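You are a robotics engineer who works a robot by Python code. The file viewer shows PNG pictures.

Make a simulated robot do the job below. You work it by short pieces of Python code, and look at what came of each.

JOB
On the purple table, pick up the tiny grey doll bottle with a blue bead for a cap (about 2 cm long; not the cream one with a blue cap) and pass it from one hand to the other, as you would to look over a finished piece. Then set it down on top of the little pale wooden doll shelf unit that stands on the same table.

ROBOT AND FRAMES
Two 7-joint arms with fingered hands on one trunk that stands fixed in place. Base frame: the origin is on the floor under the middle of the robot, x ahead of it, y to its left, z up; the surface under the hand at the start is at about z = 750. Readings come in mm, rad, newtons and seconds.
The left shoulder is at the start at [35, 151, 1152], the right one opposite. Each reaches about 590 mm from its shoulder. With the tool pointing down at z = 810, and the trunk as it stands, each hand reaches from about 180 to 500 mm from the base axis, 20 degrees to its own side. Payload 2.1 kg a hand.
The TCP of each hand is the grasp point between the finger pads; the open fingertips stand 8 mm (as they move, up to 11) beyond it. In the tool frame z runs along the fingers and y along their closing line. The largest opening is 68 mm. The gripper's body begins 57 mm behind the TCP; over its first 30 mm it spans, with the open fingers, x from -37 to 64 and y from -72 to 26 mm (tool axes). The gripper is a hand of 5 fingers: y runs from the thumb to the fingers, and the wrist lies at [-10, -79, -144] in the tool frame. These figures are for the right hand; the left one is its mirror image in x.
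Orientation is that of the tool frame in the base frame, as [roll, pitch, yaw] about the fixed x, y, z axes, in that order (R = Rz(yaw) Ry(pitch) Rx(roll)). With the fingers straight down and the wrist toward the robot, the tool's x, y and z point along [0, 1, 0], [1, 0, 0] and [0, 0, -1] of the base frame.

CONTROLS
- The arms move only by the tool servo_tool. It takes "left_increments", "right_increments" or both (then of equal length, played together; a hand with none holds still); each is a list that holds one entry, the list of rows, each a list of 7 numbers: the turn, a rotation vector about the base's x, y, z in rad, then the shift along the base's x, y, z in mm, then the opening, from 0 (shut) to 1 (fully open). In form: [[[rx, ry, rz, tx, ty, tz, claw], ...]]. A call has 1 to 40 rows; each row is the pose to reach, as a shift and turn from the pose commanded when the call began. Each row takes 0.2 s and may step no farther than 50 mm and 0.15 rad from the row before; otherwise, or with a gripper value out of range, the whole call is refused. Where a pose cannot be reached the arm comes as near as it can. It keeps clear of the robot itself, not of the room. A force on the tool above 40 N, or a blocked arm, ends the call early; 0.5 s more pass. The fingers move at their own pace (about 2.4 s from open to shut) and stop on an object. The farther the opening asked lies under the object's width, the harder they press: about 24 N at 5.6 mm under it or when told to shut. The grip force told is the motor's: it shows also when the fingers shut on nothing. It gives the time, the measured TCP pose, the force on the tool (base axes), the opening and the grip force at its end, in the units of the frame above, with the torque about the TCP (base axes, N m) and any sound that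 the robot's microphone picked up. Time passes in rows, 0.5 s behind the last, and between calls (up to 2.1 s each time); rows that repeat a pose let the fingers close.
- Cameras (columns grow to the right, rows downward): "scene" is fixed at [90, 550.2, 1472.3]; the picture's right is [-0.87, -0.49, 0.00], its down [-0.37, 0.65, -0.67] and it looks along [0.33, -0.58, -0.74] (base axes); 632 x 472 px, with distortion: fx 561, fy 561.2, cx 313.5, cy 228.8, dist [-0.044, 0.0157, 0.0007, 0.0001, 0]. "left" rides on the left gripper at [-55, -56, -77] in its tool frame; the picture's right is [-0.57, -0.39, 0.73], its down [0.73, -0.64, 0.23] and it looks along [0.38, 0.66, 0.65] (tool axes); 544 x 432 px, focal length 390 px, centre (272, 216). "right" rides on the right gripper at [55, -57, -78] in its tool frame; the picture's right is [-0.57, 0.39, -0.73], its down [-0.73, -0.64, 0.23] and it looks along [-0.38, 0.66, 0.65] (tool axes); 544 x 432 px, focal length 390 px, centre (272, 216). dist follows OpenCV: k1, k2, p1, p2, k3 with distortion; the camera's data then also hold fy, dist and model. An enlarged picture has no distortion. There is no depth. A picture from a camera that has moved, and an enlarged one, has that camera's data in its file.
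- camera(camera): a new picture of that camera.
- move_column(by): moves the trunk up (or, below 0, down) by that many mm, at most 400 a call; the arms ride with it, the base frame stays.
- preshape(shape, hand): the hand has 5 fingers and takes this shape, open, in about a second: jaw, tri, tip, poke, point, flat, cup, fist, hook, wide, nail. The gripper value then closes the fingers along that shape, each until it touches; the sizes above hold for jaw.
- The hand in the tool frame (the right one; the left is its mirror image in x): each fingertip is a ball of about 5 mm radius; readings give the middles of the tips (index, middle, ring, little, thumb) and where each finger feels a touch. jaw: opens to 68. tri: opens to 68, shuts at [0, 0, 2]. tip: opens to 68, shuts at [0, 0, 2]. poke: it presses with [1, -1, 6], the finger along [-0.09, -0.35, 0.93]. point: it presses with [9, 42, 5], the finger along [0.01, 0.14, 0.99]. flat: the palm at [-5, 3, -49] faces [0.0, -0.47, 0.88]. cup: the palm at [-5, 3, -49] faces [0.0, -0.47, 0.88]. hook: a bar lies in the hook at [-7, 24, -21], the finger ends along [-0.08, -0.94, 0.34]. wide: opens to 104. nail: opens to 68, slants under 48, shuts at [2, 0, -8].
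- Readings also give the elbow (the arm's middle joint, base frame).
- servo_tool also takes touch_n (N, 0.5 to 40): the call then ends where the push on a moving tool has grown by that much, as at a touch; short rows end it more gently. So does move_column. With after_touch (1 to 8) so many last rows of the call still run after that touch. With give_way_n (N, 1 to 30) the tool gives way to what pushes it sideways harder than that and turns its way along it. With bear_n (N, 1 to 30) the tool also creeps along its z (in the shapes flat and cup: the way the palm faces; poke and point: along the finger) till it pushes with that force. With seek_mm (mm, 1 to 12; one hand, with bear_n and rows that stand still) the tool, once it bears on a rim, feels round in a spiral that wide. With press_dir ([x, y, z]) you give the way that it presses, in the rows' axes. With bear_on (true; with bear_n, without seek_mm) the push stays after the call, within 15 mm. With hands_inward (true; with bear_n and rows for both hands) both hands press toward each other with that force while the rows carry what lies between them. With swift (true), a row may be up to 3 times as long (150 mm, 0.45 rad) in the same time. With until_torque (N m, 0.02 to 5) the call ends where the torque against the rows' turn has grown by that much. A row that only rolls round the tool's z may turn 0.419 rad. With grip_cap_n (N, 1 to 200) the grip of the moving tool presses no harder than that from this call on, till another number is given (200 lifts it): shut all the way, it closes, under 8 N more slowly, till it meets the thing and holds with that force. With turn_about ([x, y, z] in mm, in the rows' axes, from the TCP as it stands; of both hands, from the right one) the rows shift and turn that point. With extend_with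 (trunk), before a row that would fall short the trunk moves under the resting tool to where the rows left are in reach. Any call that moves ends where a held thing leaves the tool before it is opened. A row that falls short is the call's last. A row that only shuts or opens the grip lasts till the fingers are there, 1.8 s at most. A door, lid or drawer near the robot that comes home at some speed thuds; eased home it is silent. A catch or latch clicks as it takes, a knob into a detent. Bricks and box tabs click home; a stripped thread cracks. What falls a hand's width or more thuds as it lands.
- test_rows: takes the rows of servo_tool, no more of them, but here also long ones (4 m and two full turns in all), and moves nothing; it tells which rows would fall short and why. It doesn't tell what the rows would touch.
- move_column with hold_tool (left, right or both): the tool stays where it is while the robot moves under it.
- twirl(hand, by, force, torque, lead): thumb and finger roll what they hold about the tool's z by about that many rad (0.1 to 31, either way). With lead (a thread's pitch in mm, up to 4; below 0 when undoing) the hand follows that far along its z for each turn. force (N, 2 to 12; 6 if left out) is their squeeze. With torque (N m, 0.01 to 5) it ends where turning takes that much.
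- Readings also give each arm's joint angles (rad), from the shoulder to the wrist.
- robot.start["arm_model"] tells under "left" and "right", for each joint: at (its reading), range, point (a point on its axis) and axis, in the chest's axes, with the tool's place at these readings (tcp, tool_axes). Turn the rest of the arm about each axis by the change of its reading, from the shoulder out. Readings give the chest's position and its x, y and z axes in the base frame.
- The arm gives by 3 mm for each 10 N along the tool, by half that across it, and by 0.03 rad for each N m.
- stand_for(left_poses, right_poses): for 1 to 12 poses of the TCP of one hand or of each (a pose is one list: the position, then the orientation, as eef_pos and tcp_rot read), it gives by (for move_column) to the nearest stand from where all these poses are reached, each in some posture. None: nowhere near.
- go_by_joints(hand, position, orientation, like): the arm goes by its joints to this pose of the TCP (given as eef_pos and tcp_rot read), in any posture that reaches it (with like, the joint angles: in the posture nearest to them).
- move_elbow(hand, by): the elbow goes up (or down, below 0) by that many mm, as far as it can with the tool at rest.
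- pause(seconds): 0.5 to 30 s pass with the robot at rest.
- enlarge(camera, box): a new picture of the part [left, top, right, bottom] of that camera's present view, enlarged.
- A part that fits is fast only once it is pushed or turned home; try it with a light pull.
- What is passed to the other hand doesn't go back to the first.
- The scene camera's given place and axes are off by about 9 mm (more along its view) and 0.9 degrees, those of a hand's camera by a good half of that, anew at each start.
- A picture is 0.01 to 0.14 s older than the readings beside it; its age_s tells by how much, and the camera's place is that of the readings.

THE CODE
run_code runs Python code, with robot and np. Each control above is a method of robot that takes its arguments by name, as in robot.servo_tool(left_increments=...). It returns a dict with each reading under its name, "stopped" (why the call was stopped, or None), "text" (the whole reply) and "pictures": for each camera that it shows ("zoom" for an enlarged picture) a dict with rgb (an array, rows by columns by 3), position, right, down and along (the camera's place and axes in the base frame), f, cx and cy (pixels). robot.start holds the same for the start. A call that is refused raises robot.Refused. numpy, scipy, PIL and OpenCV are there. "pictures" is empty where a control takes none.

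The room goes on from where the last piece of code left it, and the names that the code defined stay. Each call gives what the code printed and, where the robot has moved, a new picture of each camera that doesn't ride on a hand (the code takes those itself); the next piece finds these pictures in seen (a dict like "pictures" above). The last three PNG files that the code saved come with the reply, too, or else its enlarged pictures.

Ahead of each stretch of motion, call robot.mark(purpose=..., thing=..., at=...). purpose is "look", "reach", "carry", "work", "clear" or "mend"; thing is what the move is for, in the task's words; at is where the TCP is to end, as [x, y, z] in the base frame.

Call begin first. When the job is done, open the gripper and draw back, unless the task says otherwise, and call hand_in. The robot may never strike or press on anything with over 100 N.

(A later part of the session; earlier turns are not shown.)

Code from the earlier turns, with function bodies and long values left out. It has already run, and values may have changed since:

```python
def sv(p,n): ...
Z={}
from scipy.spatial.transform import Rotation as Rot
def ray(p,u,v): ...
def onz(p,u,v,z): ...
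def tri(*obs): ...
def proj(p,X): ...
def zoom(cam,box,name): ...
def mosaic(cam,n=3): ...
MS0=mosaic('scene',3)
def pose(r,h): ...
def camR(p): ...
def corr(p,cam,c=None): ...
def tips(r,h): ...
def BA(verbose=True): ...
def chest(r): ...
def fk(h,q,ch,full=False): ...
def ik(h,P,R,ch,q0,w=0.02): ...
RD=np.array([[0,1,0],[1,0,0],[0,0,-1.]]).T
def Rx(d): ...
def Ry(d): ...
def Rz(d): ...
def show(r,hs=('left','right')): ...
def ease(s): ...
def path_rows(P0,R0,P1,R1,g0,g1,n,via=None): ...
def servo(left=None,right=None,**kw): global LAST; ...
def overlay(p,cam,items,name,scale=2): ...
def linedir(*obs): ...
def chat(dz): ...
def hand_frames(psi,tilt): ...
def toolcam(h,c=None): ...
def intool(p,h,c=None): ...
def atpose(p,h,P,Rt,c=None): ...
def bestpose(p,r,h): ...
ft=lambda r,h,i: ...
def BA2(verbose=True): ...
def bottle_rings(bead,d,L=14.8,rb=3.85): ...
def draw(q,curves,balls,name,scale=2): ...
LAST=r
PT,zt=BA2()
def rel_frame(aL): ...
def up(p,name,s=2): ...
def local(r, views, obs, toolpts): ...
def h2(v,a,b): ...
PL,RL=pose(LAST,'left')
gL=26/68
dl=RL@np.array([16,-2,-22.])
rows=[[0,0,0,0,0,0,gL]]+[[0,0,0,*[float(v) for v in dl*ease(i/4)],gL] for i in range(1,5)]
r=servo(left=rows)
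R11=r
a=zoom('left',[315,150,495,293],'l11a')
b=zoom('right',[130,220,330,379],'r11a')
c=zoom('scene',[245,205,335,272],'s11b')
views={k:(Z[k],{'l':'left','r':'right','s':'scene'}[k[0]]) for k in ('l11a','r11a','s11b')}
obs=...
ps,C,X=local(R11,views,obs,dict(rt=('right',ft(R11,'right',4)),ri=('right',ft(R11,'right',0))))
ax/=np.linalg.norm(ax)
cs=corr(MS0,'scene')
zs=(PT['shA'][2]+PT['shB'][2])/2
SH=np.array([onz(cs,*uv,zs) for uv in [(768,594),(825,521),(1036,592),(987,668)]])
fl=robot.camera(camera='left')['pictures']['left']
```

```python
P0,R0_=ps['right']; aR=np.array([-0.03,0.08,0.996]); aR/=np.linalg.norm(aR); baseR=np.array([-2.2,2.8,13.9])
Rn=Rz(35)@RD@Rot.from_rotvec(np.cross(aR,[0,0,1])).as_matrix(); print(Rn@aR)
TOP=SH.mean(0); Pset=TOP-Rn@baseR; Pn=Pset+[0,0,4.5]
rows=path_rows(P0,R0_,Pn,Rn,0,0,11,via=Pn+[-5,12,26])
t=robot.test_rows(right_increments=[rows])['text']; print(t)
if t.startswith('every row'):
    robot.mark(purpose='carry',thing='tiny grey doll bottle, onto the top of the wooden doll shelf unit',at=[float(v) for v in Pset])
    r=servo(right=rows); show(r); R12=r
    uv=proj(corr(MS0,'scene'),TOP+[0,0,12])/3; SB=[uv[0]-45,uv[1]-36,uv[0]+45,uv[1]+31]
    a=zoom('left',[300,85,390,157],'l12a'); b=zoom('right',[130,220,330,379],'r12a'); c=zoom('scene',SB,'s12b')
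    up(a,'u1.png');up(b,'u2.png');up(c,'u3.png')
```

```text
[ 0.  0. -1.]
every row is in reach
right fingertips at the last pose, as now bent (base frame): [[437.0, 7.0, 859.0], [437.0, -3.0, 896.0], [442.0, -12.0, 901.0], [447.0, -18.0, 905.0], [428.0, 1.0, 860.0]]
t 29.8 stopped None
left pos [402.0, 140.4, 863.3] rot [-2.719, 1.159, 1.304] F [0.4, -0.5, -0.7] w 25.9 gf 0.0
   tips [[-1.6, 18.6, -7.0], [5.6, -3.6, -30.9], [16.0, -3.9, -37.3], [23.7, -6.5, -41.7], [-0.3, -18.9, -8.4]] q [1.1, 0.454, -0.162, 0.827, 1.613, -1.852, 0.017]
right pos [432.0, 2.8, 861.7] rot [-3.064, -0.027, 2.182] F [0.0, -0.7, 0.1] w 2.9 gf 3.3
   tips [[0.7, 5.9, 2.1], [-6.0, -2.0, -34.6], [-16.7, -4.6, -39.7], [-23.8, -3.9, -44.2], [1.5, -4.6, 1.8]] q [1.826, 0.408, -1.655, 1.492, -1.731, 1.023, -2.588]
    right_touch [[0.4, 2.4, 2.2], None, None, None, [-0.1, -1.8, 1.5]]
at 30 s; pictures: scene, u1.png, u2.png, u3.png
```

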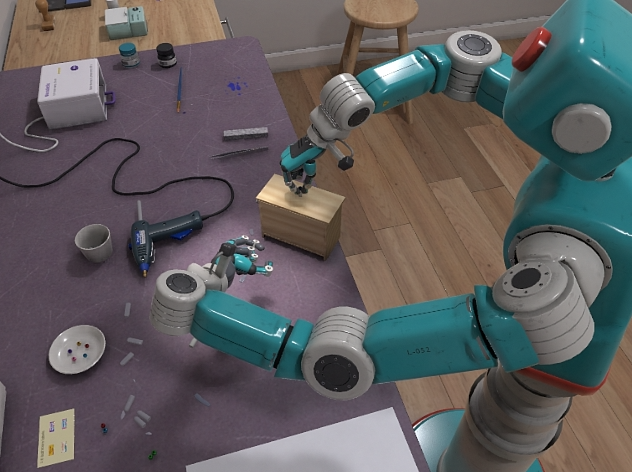

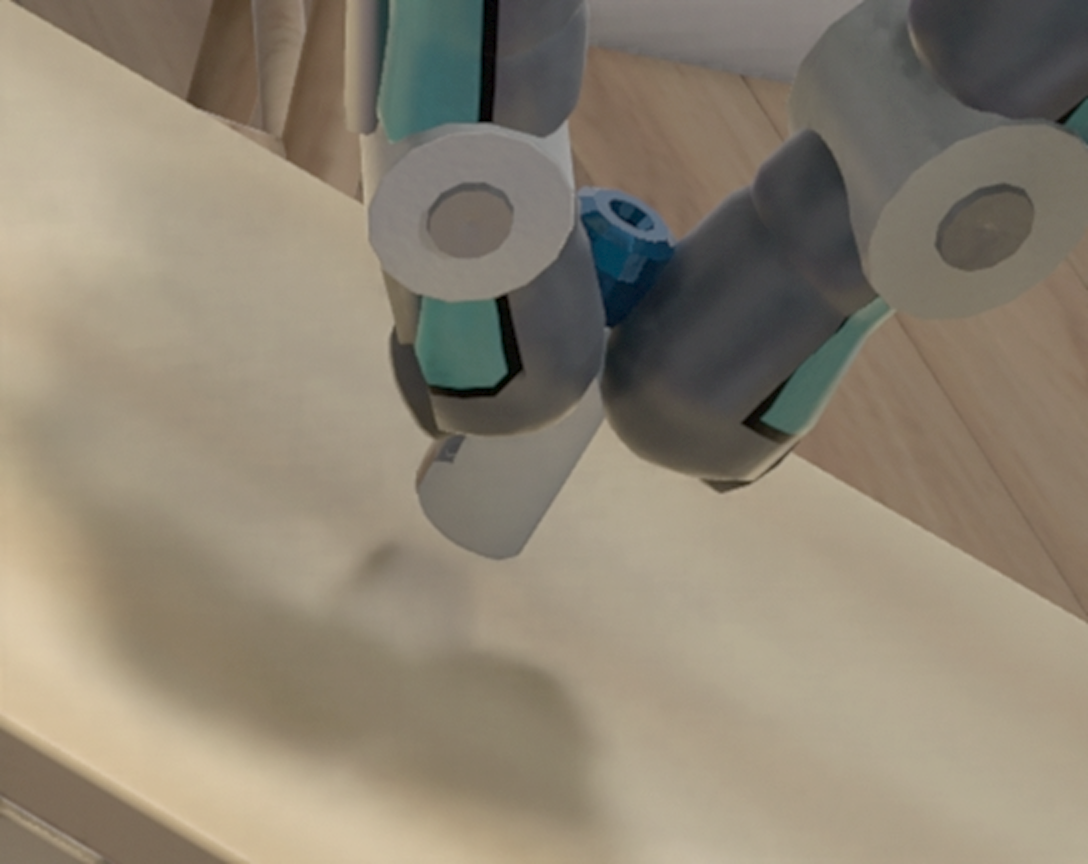

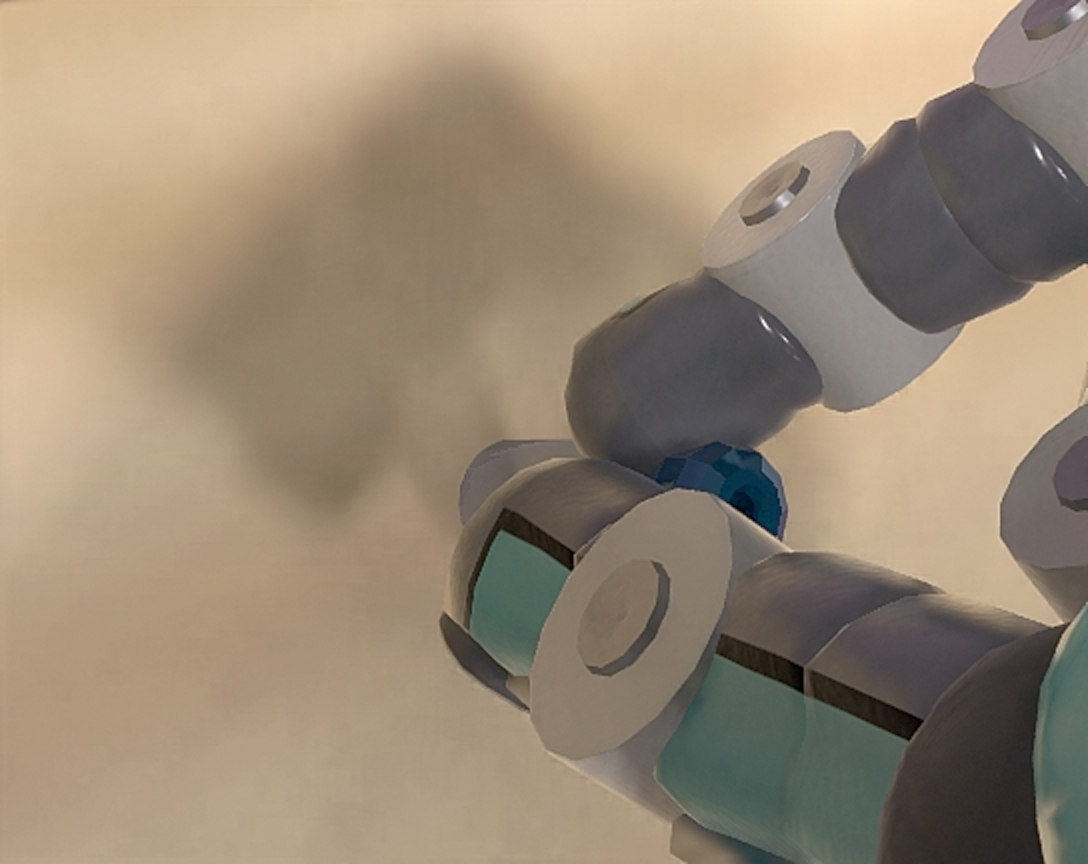

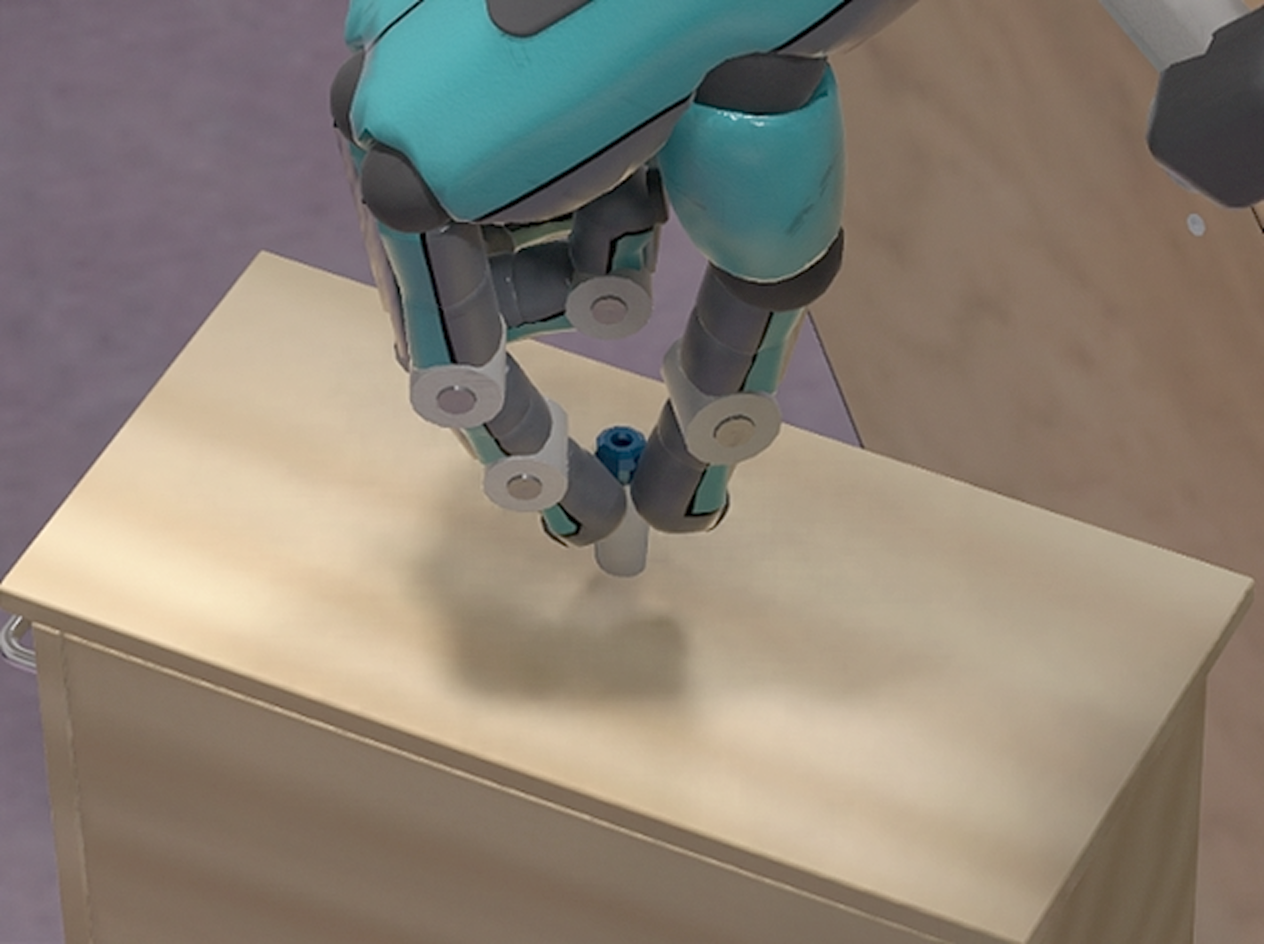

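```python
a=zoom('left',[190,40,480,270],'l12c'); up(a,'u1.png')
b=robot.camera(camera='right')['pictures']['right']; Z['r12c']=b; up(b,'u2.png')
```

```text
at 30 s; pictures: l12c.png, u1.png, u2.png
```

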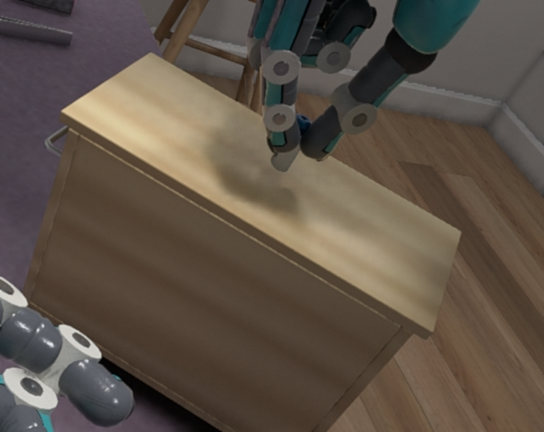

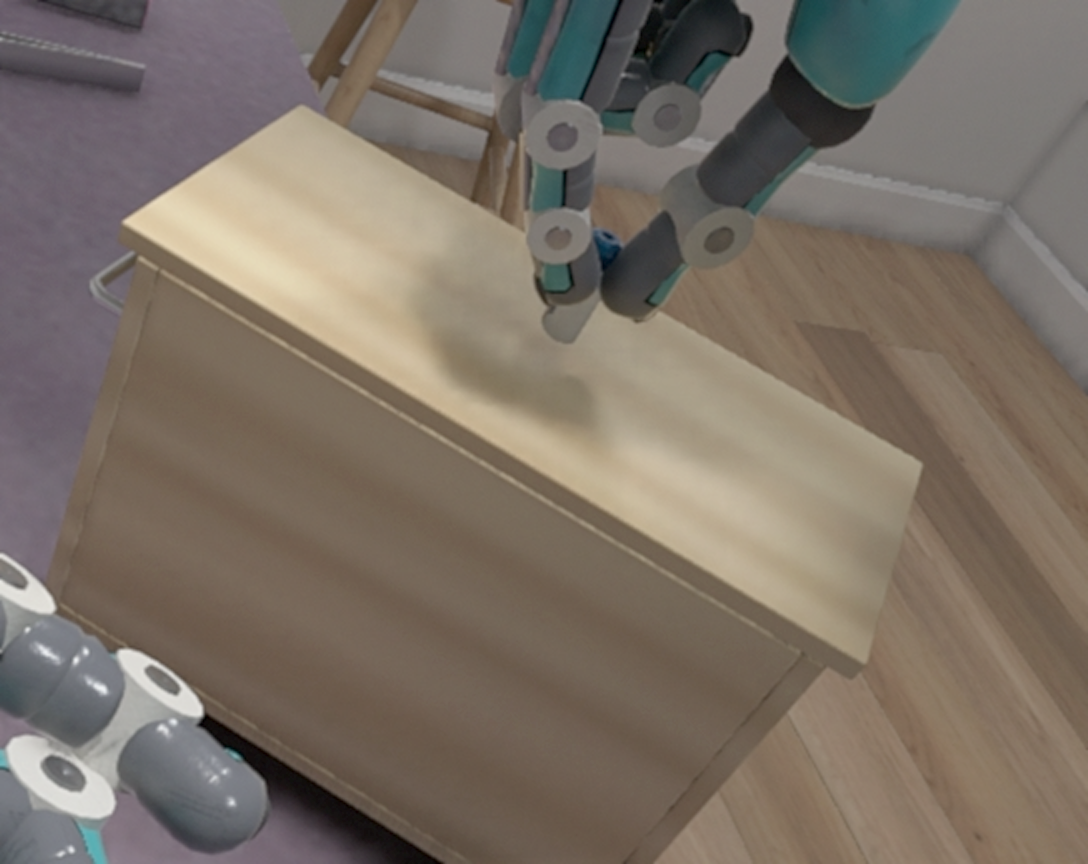

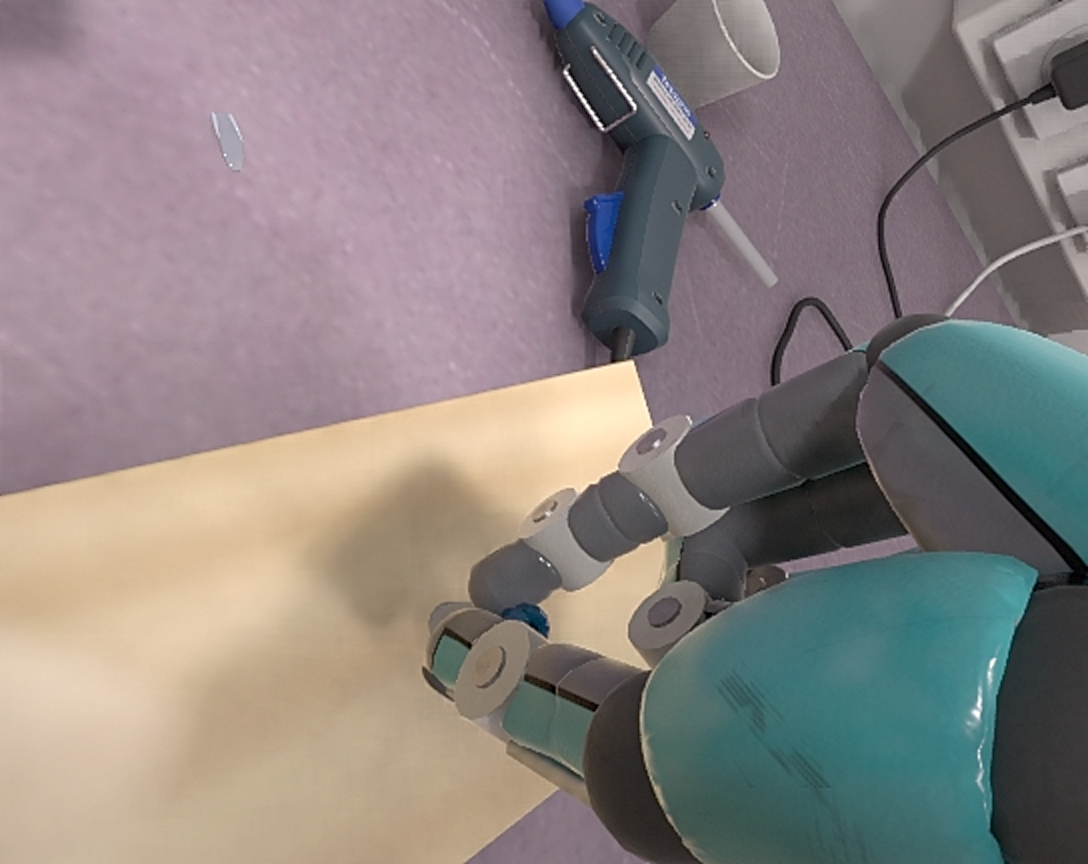

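```python
views={k:(Z[k],{'l':'left','r':'right','s':'scene'}[k[0]]) for k in ('l12a','r12a','s12b','l12c','r12c')}
obs=dict(hole=[h2('r12a',750,506),h2('s12b',622,440),h2('l12a',631,215)],base=[h2('l12a',473,513),h2('s12b',620,557)],
 rid=[h2('l12a',469,221),h2('r12a',773,191),h2('s12b',524,486)],rip=[h2('l12c',563,137),h2('s12b',456,399),h2('r12c',651,440)],
 rtp=[h2('l12a',987,229),h2('r12a',620,616),h2('s12b',734,431)],rmd=[h2('l12c',668,117),h2('r12c',663,611),h2('s12b',609,310)],
 A=[h2('l12c',123,222),h2('r12c',634,360),h2('s12b',0,586)],B=[h2('l12c',302,105),h2('s12b',263,251)],Cc=[h2('l12c',923,464),h2('s12b',1254,581)],D=[h2('l12c',866,664),h2('s12b',1027,944)])
ps,C,X=local(R12,views,obs,{})
for n in X: print(n,X[n],'R',ps['right'][1].T@(X[n]-ps['right'][0]))
ax=X['base']-X['hole']; print(np.linalg.norm(ax)); ax/=np.linalg.norm(ax); print('axis',ax, 'gap',X['base'][2]-np.mean([X[k][2] for k in ('A','B','Cc','D')]))
for k,v in enumerate(('l12a','r12a','s12b')): draw(C[v],bottle_rings(X['hole']+[0,0,-2.5],np.array([0,0,-1.]),L=15.1),[],'u%d.png'%(k+1))
```

```text
adj [ 0.115  0.166  0.151  0.    -0.002 -0.003  0.045 -0.085 -0.067 -0.     0.001 -0.    -0.669 -0.32  -0.336] rms 0.2245543714843102
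hole [434.428   1.817 865.111] R [-2.505  2.009 -3.353]
base [433.983   3.313 848.359] R [-1.496  3.83  13.342]
rid [438.685  15.436 867.12 ] R [ 6.248 13.144 -6.006]
rip [443.548  20.906 882.458] R [  8.359  19.036 -21.805]
rtp [419.632   1.846 873.385] R [  6.248 -10.681 -10.404]
rmd [435.047   2.721 885.068] R [ -1.562   1.456 -23.31 ]
A [494.754  38.482 844.084] R [-7.746 73.881 11.903]
B [499.288 -23.874 843.948] R [-61.369  41.756  13.079]
Cc [372.646 -33.41  843.62 ] R [  3.557 -66.863  23.845]
D [368.114  28.021 843.167] R [ 56.406 -35.221  23.277]
16.824645955930507
axis [-0.026  0.089 -0.996] gap 4.654517740872507
at 30 s; pictures: u1.png, u2.png, u3.png
```

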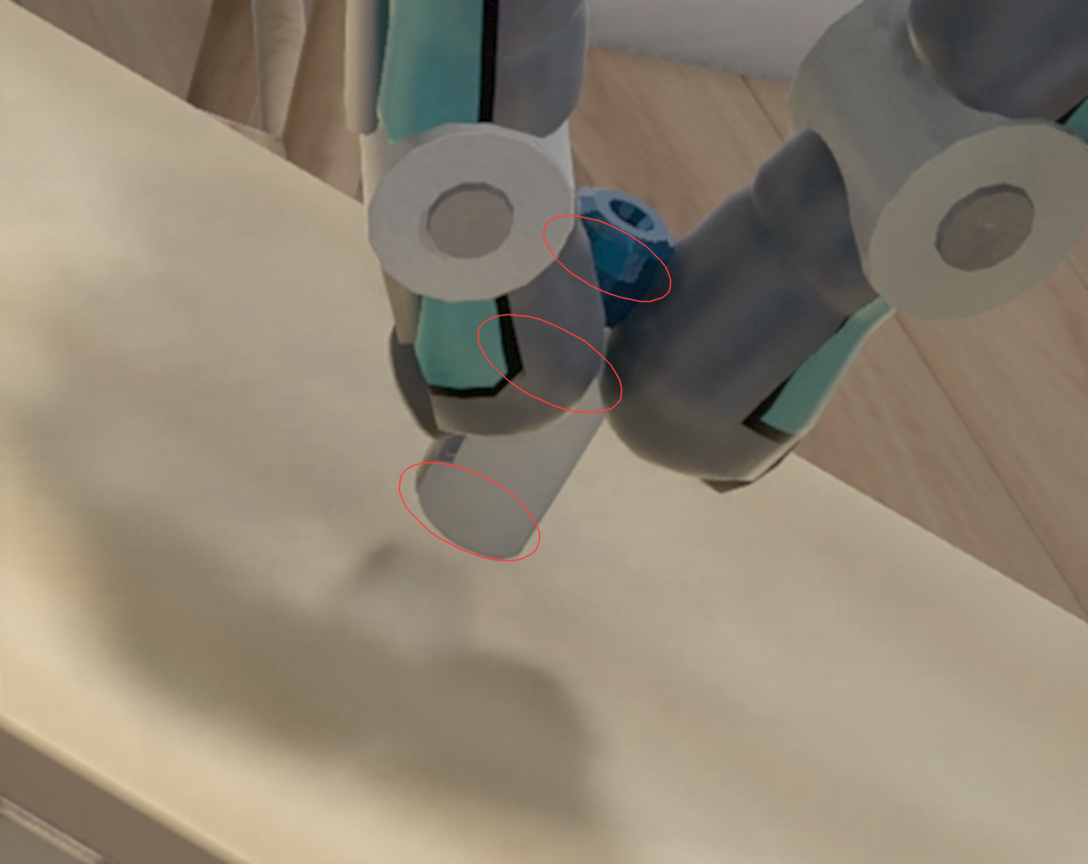

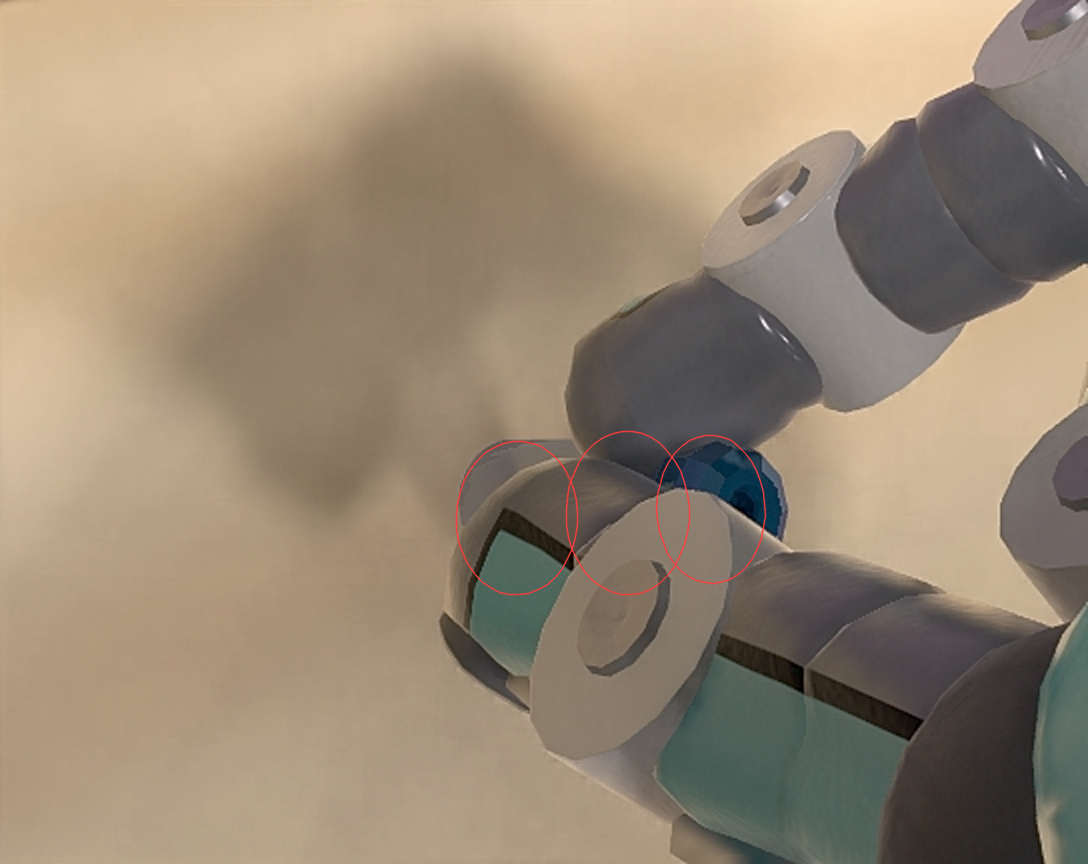

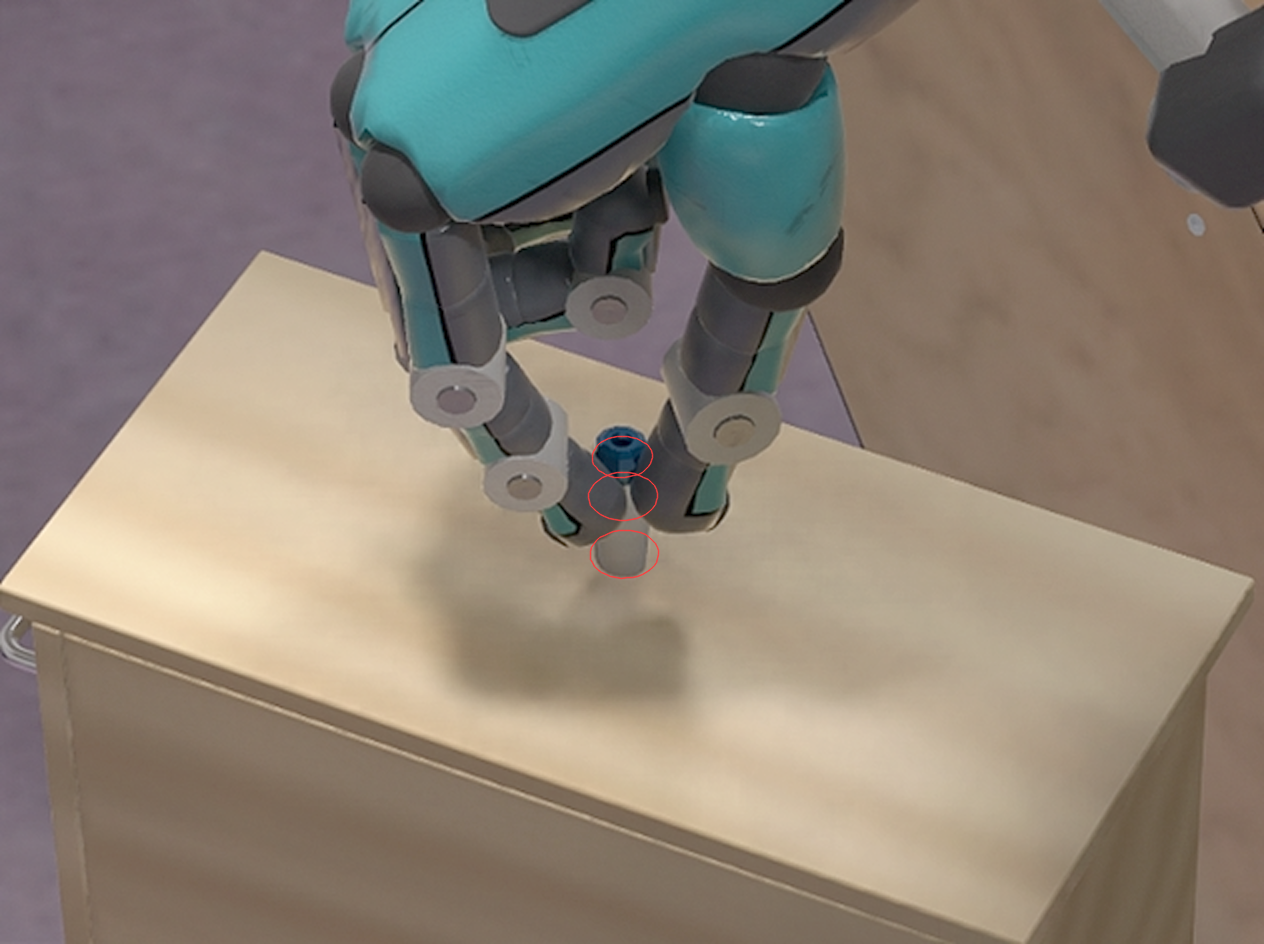

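```python
X12=X
r=servo(right=[[0,0,0,0,0,-z,0] for z in (0.9,1.8,2.6,3.2,3.7,4.1)],touch_n=1.2); show(r,['right']); R13=r
a=zoom('left',[300,85,390,157],'l13a'); b=zoom('right',[130,220,330,379],'r13a'); c=zoom('scene',SB,'s13b')
up(a,'u1.png');up(b,'u2.png');up(c,'u3.png')
```

```text
t 31.2 stopped None
right pos [433.6, 2.0, 859.4] rot [-3.066, -0.029, 2.182] F [-0.4, 0.4, 0.5] w 3.0 gf 3.1
   tips [[0.7, 5.9, 2.1], [-6.0, -2.0, -34.6], [-16.7, -4.6, -39.7], [-23.8, -3.9, -44.2], [1.5, -4.6, 1.8]] q [1.815, 0.407, -1.658, 1.484, -1.737, 1.014, -2.595]
    right_touch [[-0.2, 3.0, 2.3], None, None, None, [0.5, -0.7, 2.2]]
at 31 s; pictures: scene, u1.png, u2.png, u3.png
```

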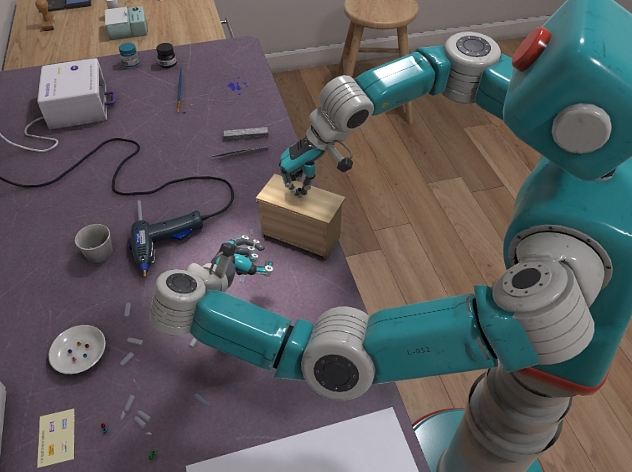

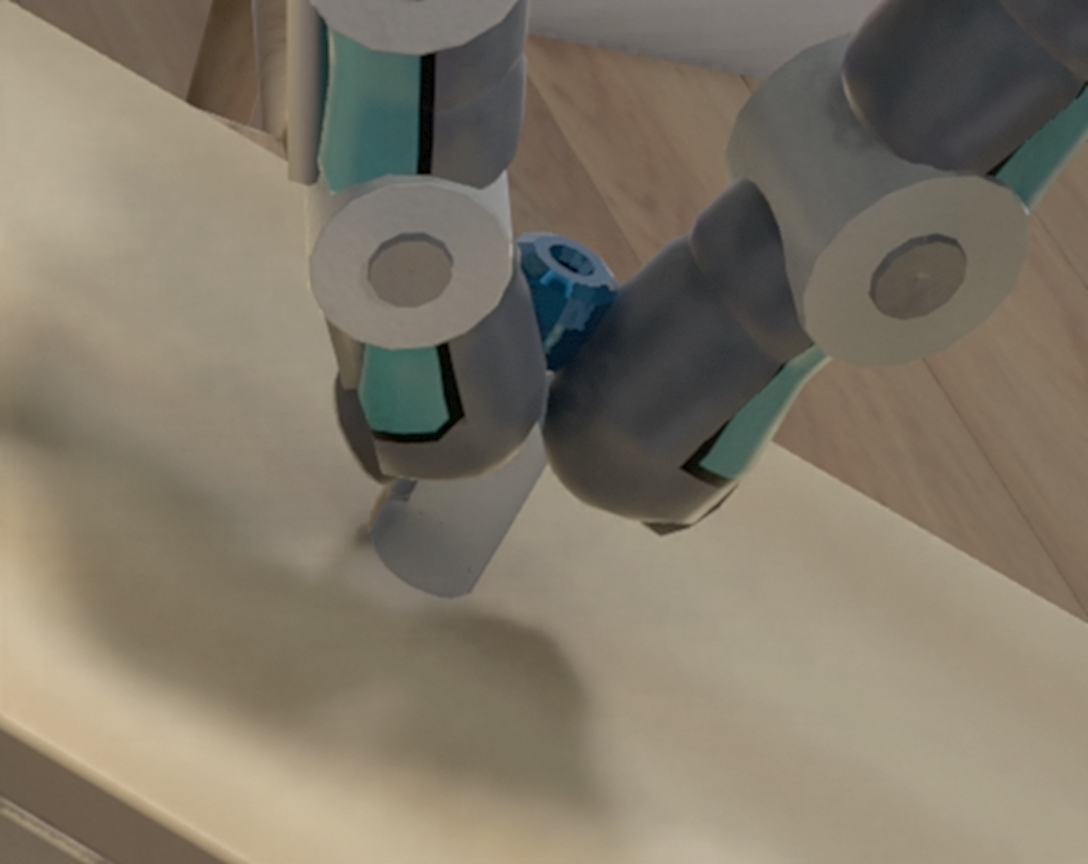

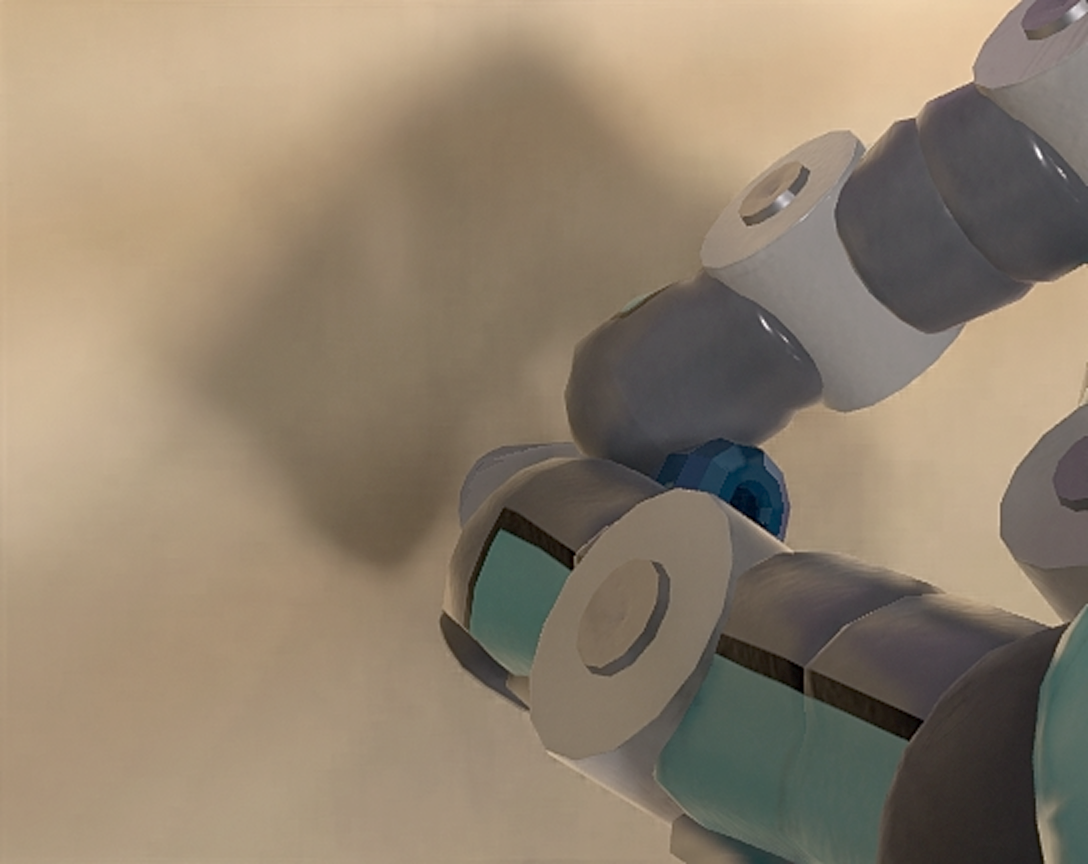

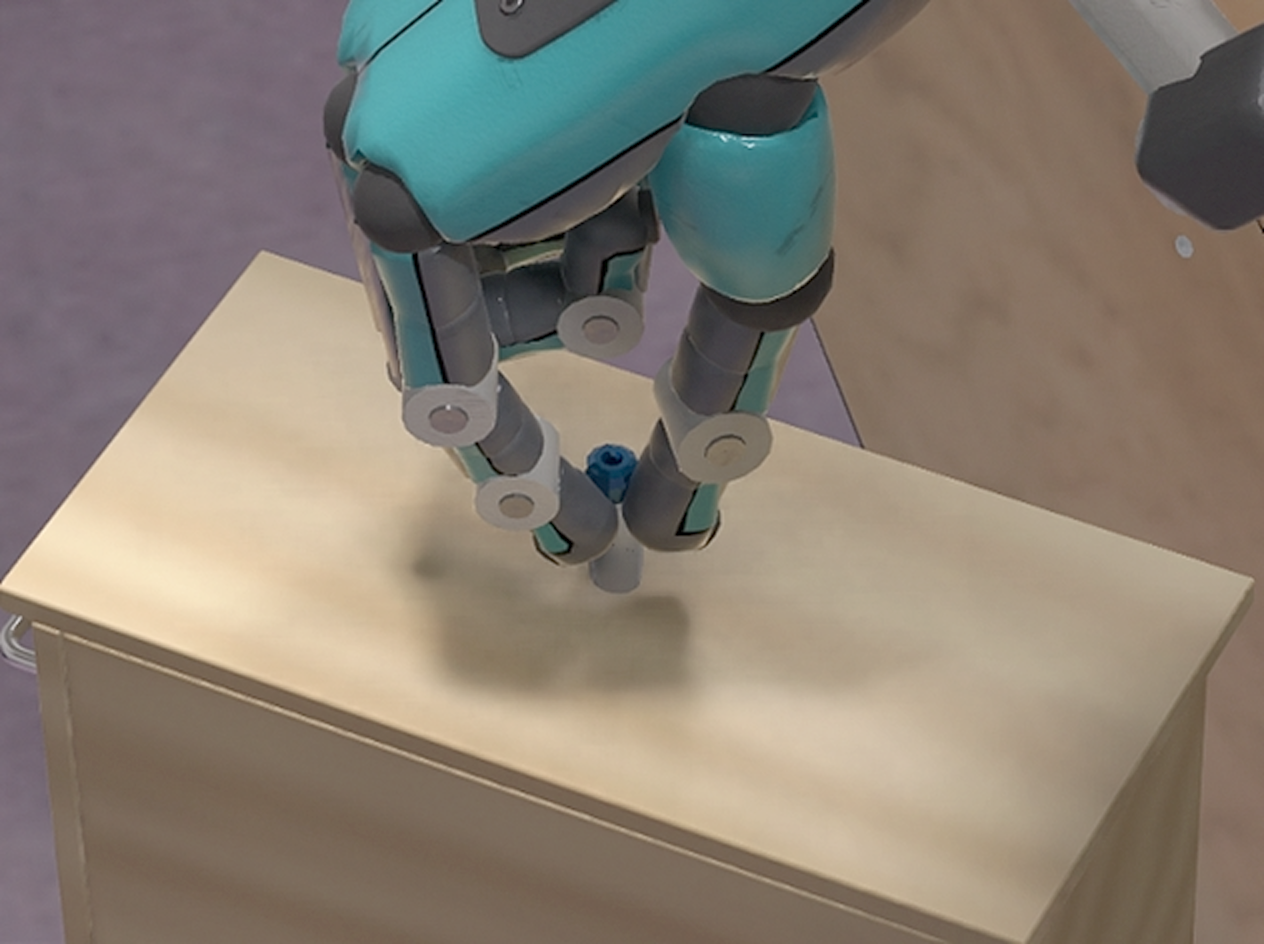

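```python
PR,RR=pose(LAST,'right')
robot.mark(purpose='clear',thing='tiny grey doll bottle on the doll shelf unit',at=[float(v) for v in PR+[-20,-40,80]])
r=servo(right=[[0,0,0,0,0,0,26/68]]); show(r,['right'])
a=zoom('left',[300,85,390,157],'l14a'); b=zoom('right',[130,220,330,379],'r14a'); c=zoom('scene',SB,'s14b')
```

```text
t 32.4 stopped None
right pos [433.6, 2.0, 859.3] rot [-3.066, -0.029, 2.182] F [-0.7, 0.2, -0.5] w 25.9 gf 0.1
   tips [[0.0, 16.5, 2.2], [-5.1, -3.4, -32.4], [-16.5, -4.9, -36.7], [-23.8, -5.5, -42.8], [-0.3, -17.8, 2.3]] q [1.815, 0.407, -1.658, 1.484, -1.738, 1.014, -2.595]
at 32 s; pictures: scene, l14a.png, r14a.png, s14b.png
```

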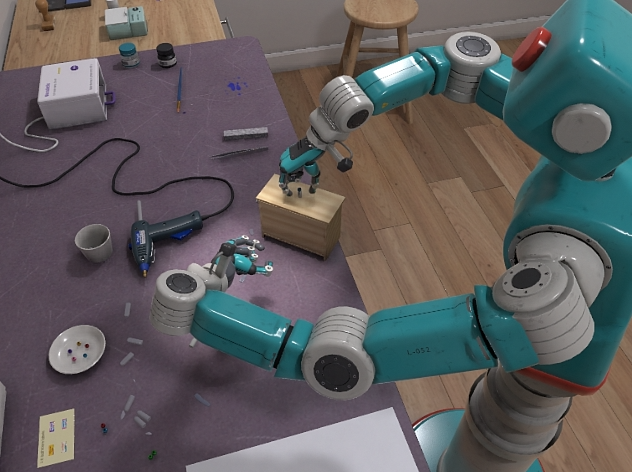

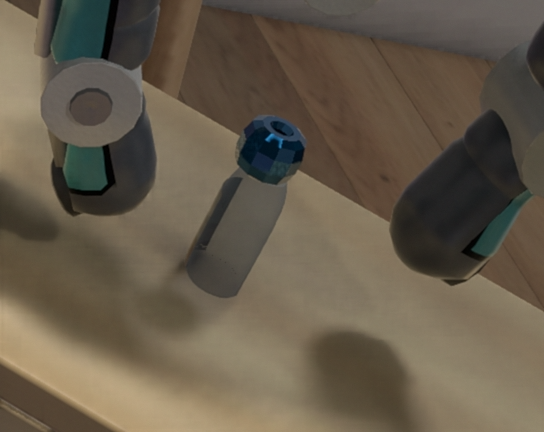

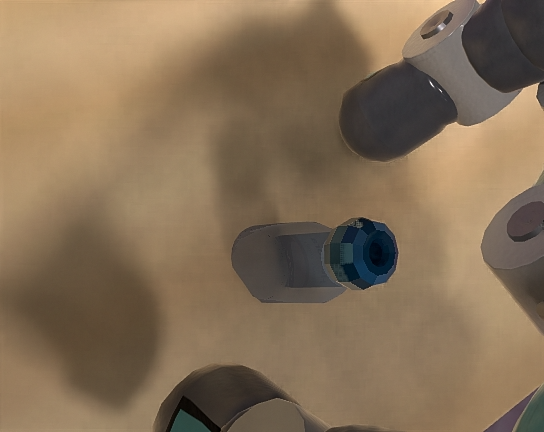

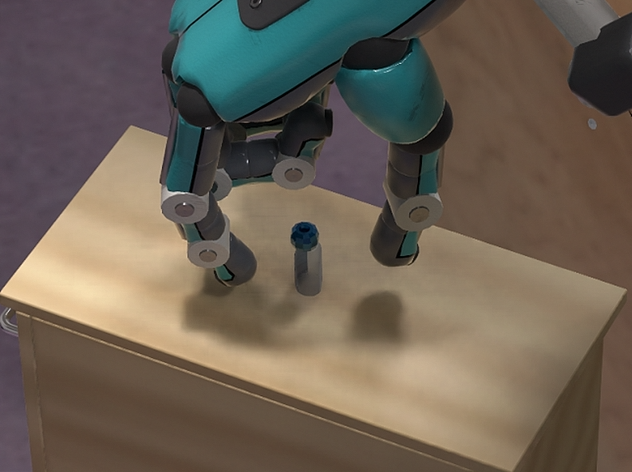

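```python
PR,RR=pose(LAST,'right'); PL,RL=pose(LAST,'left')
rowsR=path_rows(PR,RR,PR+[-20,-40,80],RR,26/68,1,8,via=PR+[0,0,65])
rowsL=path_rows(PL,RL,PL+[-25,40,20],RL,26/68,1,8)
t=robot.test_rows(left_increments=[rowsL],right_increments=[rowsR])['text']; print(t)
if t.startswith('every row'):
    r=servo(left=rowsL,right=rowsR); show(r)
    zoom('scene',[230,160,370,265],'s15b'); MSE=mosaic('scene',3); sv(MSE,'mse.png')
```

```text
every row is in reach
left fingertips at the last pose, as now bent (base frame): [[394.0, 174.0, 883.0], [394.0, 206.0, 889.0], [398.0, 215.0, 882.0], [399.0, 222.0, 877.0], [366.0, 197.0, 889.0]]
right fingertips at the last pose, as now bent (base frame): [[426.0, -28.0, 934.0], [416.0, -43.0, 969.0], [421.0, -53.0, 974.0], [426.0, -59.0, 979.0], [398.0, -48.0, 937.0]]
t 34.5 stopped None
left pos [375.4, 178.6, 882.1] rot [-2.72, 1.161, 1.307] F [-0.2, -0.4, 0.1] w 67.8 gf 0.1
   tips [[0.0, 38.2, 0.3], [5.3, -2.0, -31.8], [16.0, -3.9, -37.3], [23.7, -6.5, -41.7], [0.2, -39.4, -0.5]] q [1.042, 0.66, -0.251, 0.983, 1.855, -1.864, 0.086]
right pos [412.2, -38.2, 937.5] rot [-3.066, -0.029, 2.184] F [-0.4, 0.5, -0.4] w 63.7 gf 0.0
   tips [[0.4, 36.3, 2.1], [-5.9, -3.2, -30.6], [-16.5, -4.9, -36.7], [-24.1, -5.3, -40.8], [-0.6, -38.5, 1.1]] q [1.991, 0.586, -1.546, 1.621, -1.559, 1.208, -2.665]
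at 34 s; pictures: scene, s15b.png, mse.png
```

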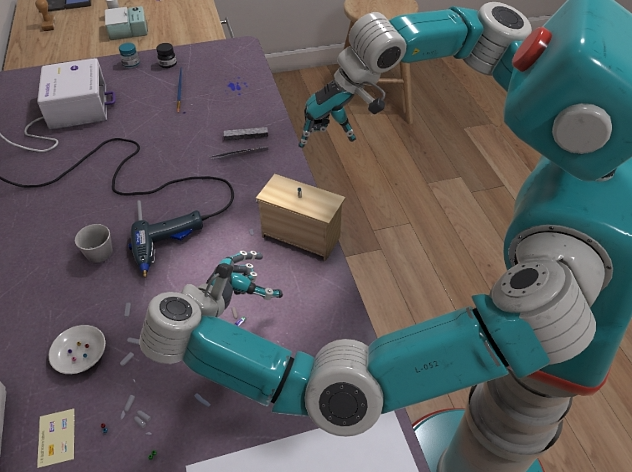

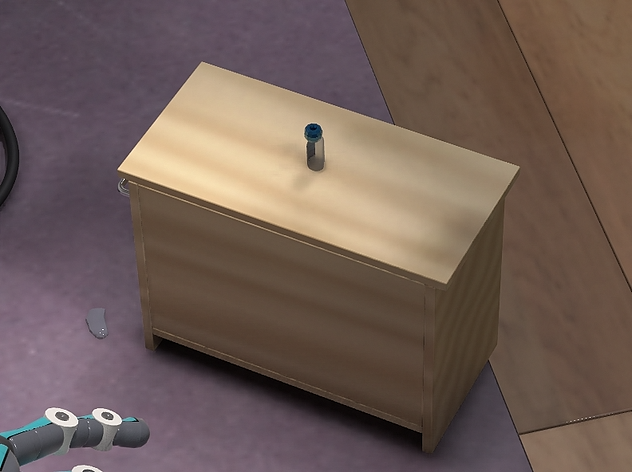

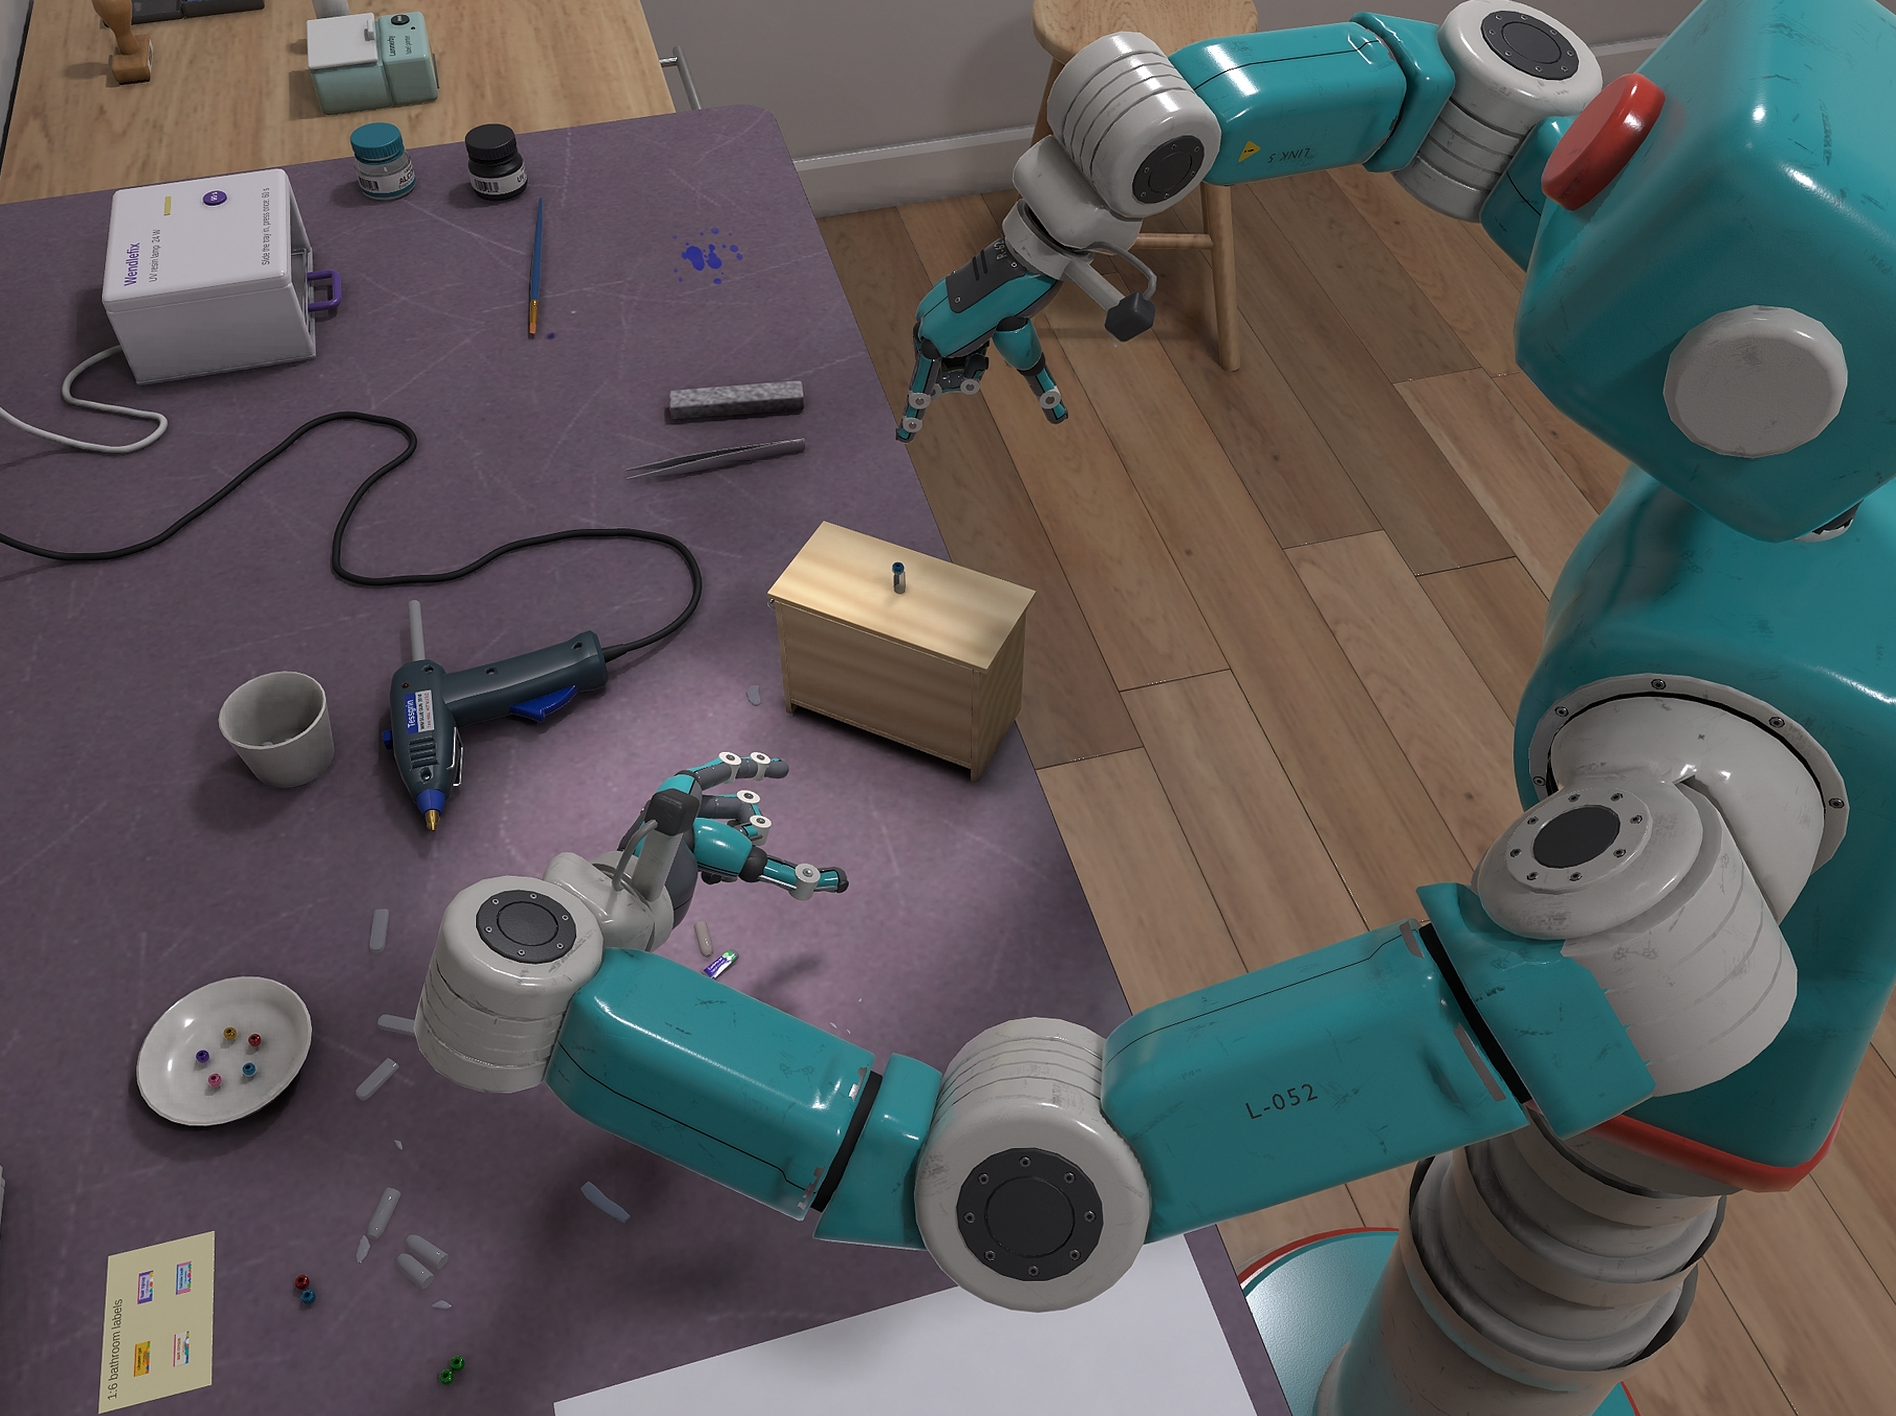

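Request:
hand_in()

```text
Handed in.
```

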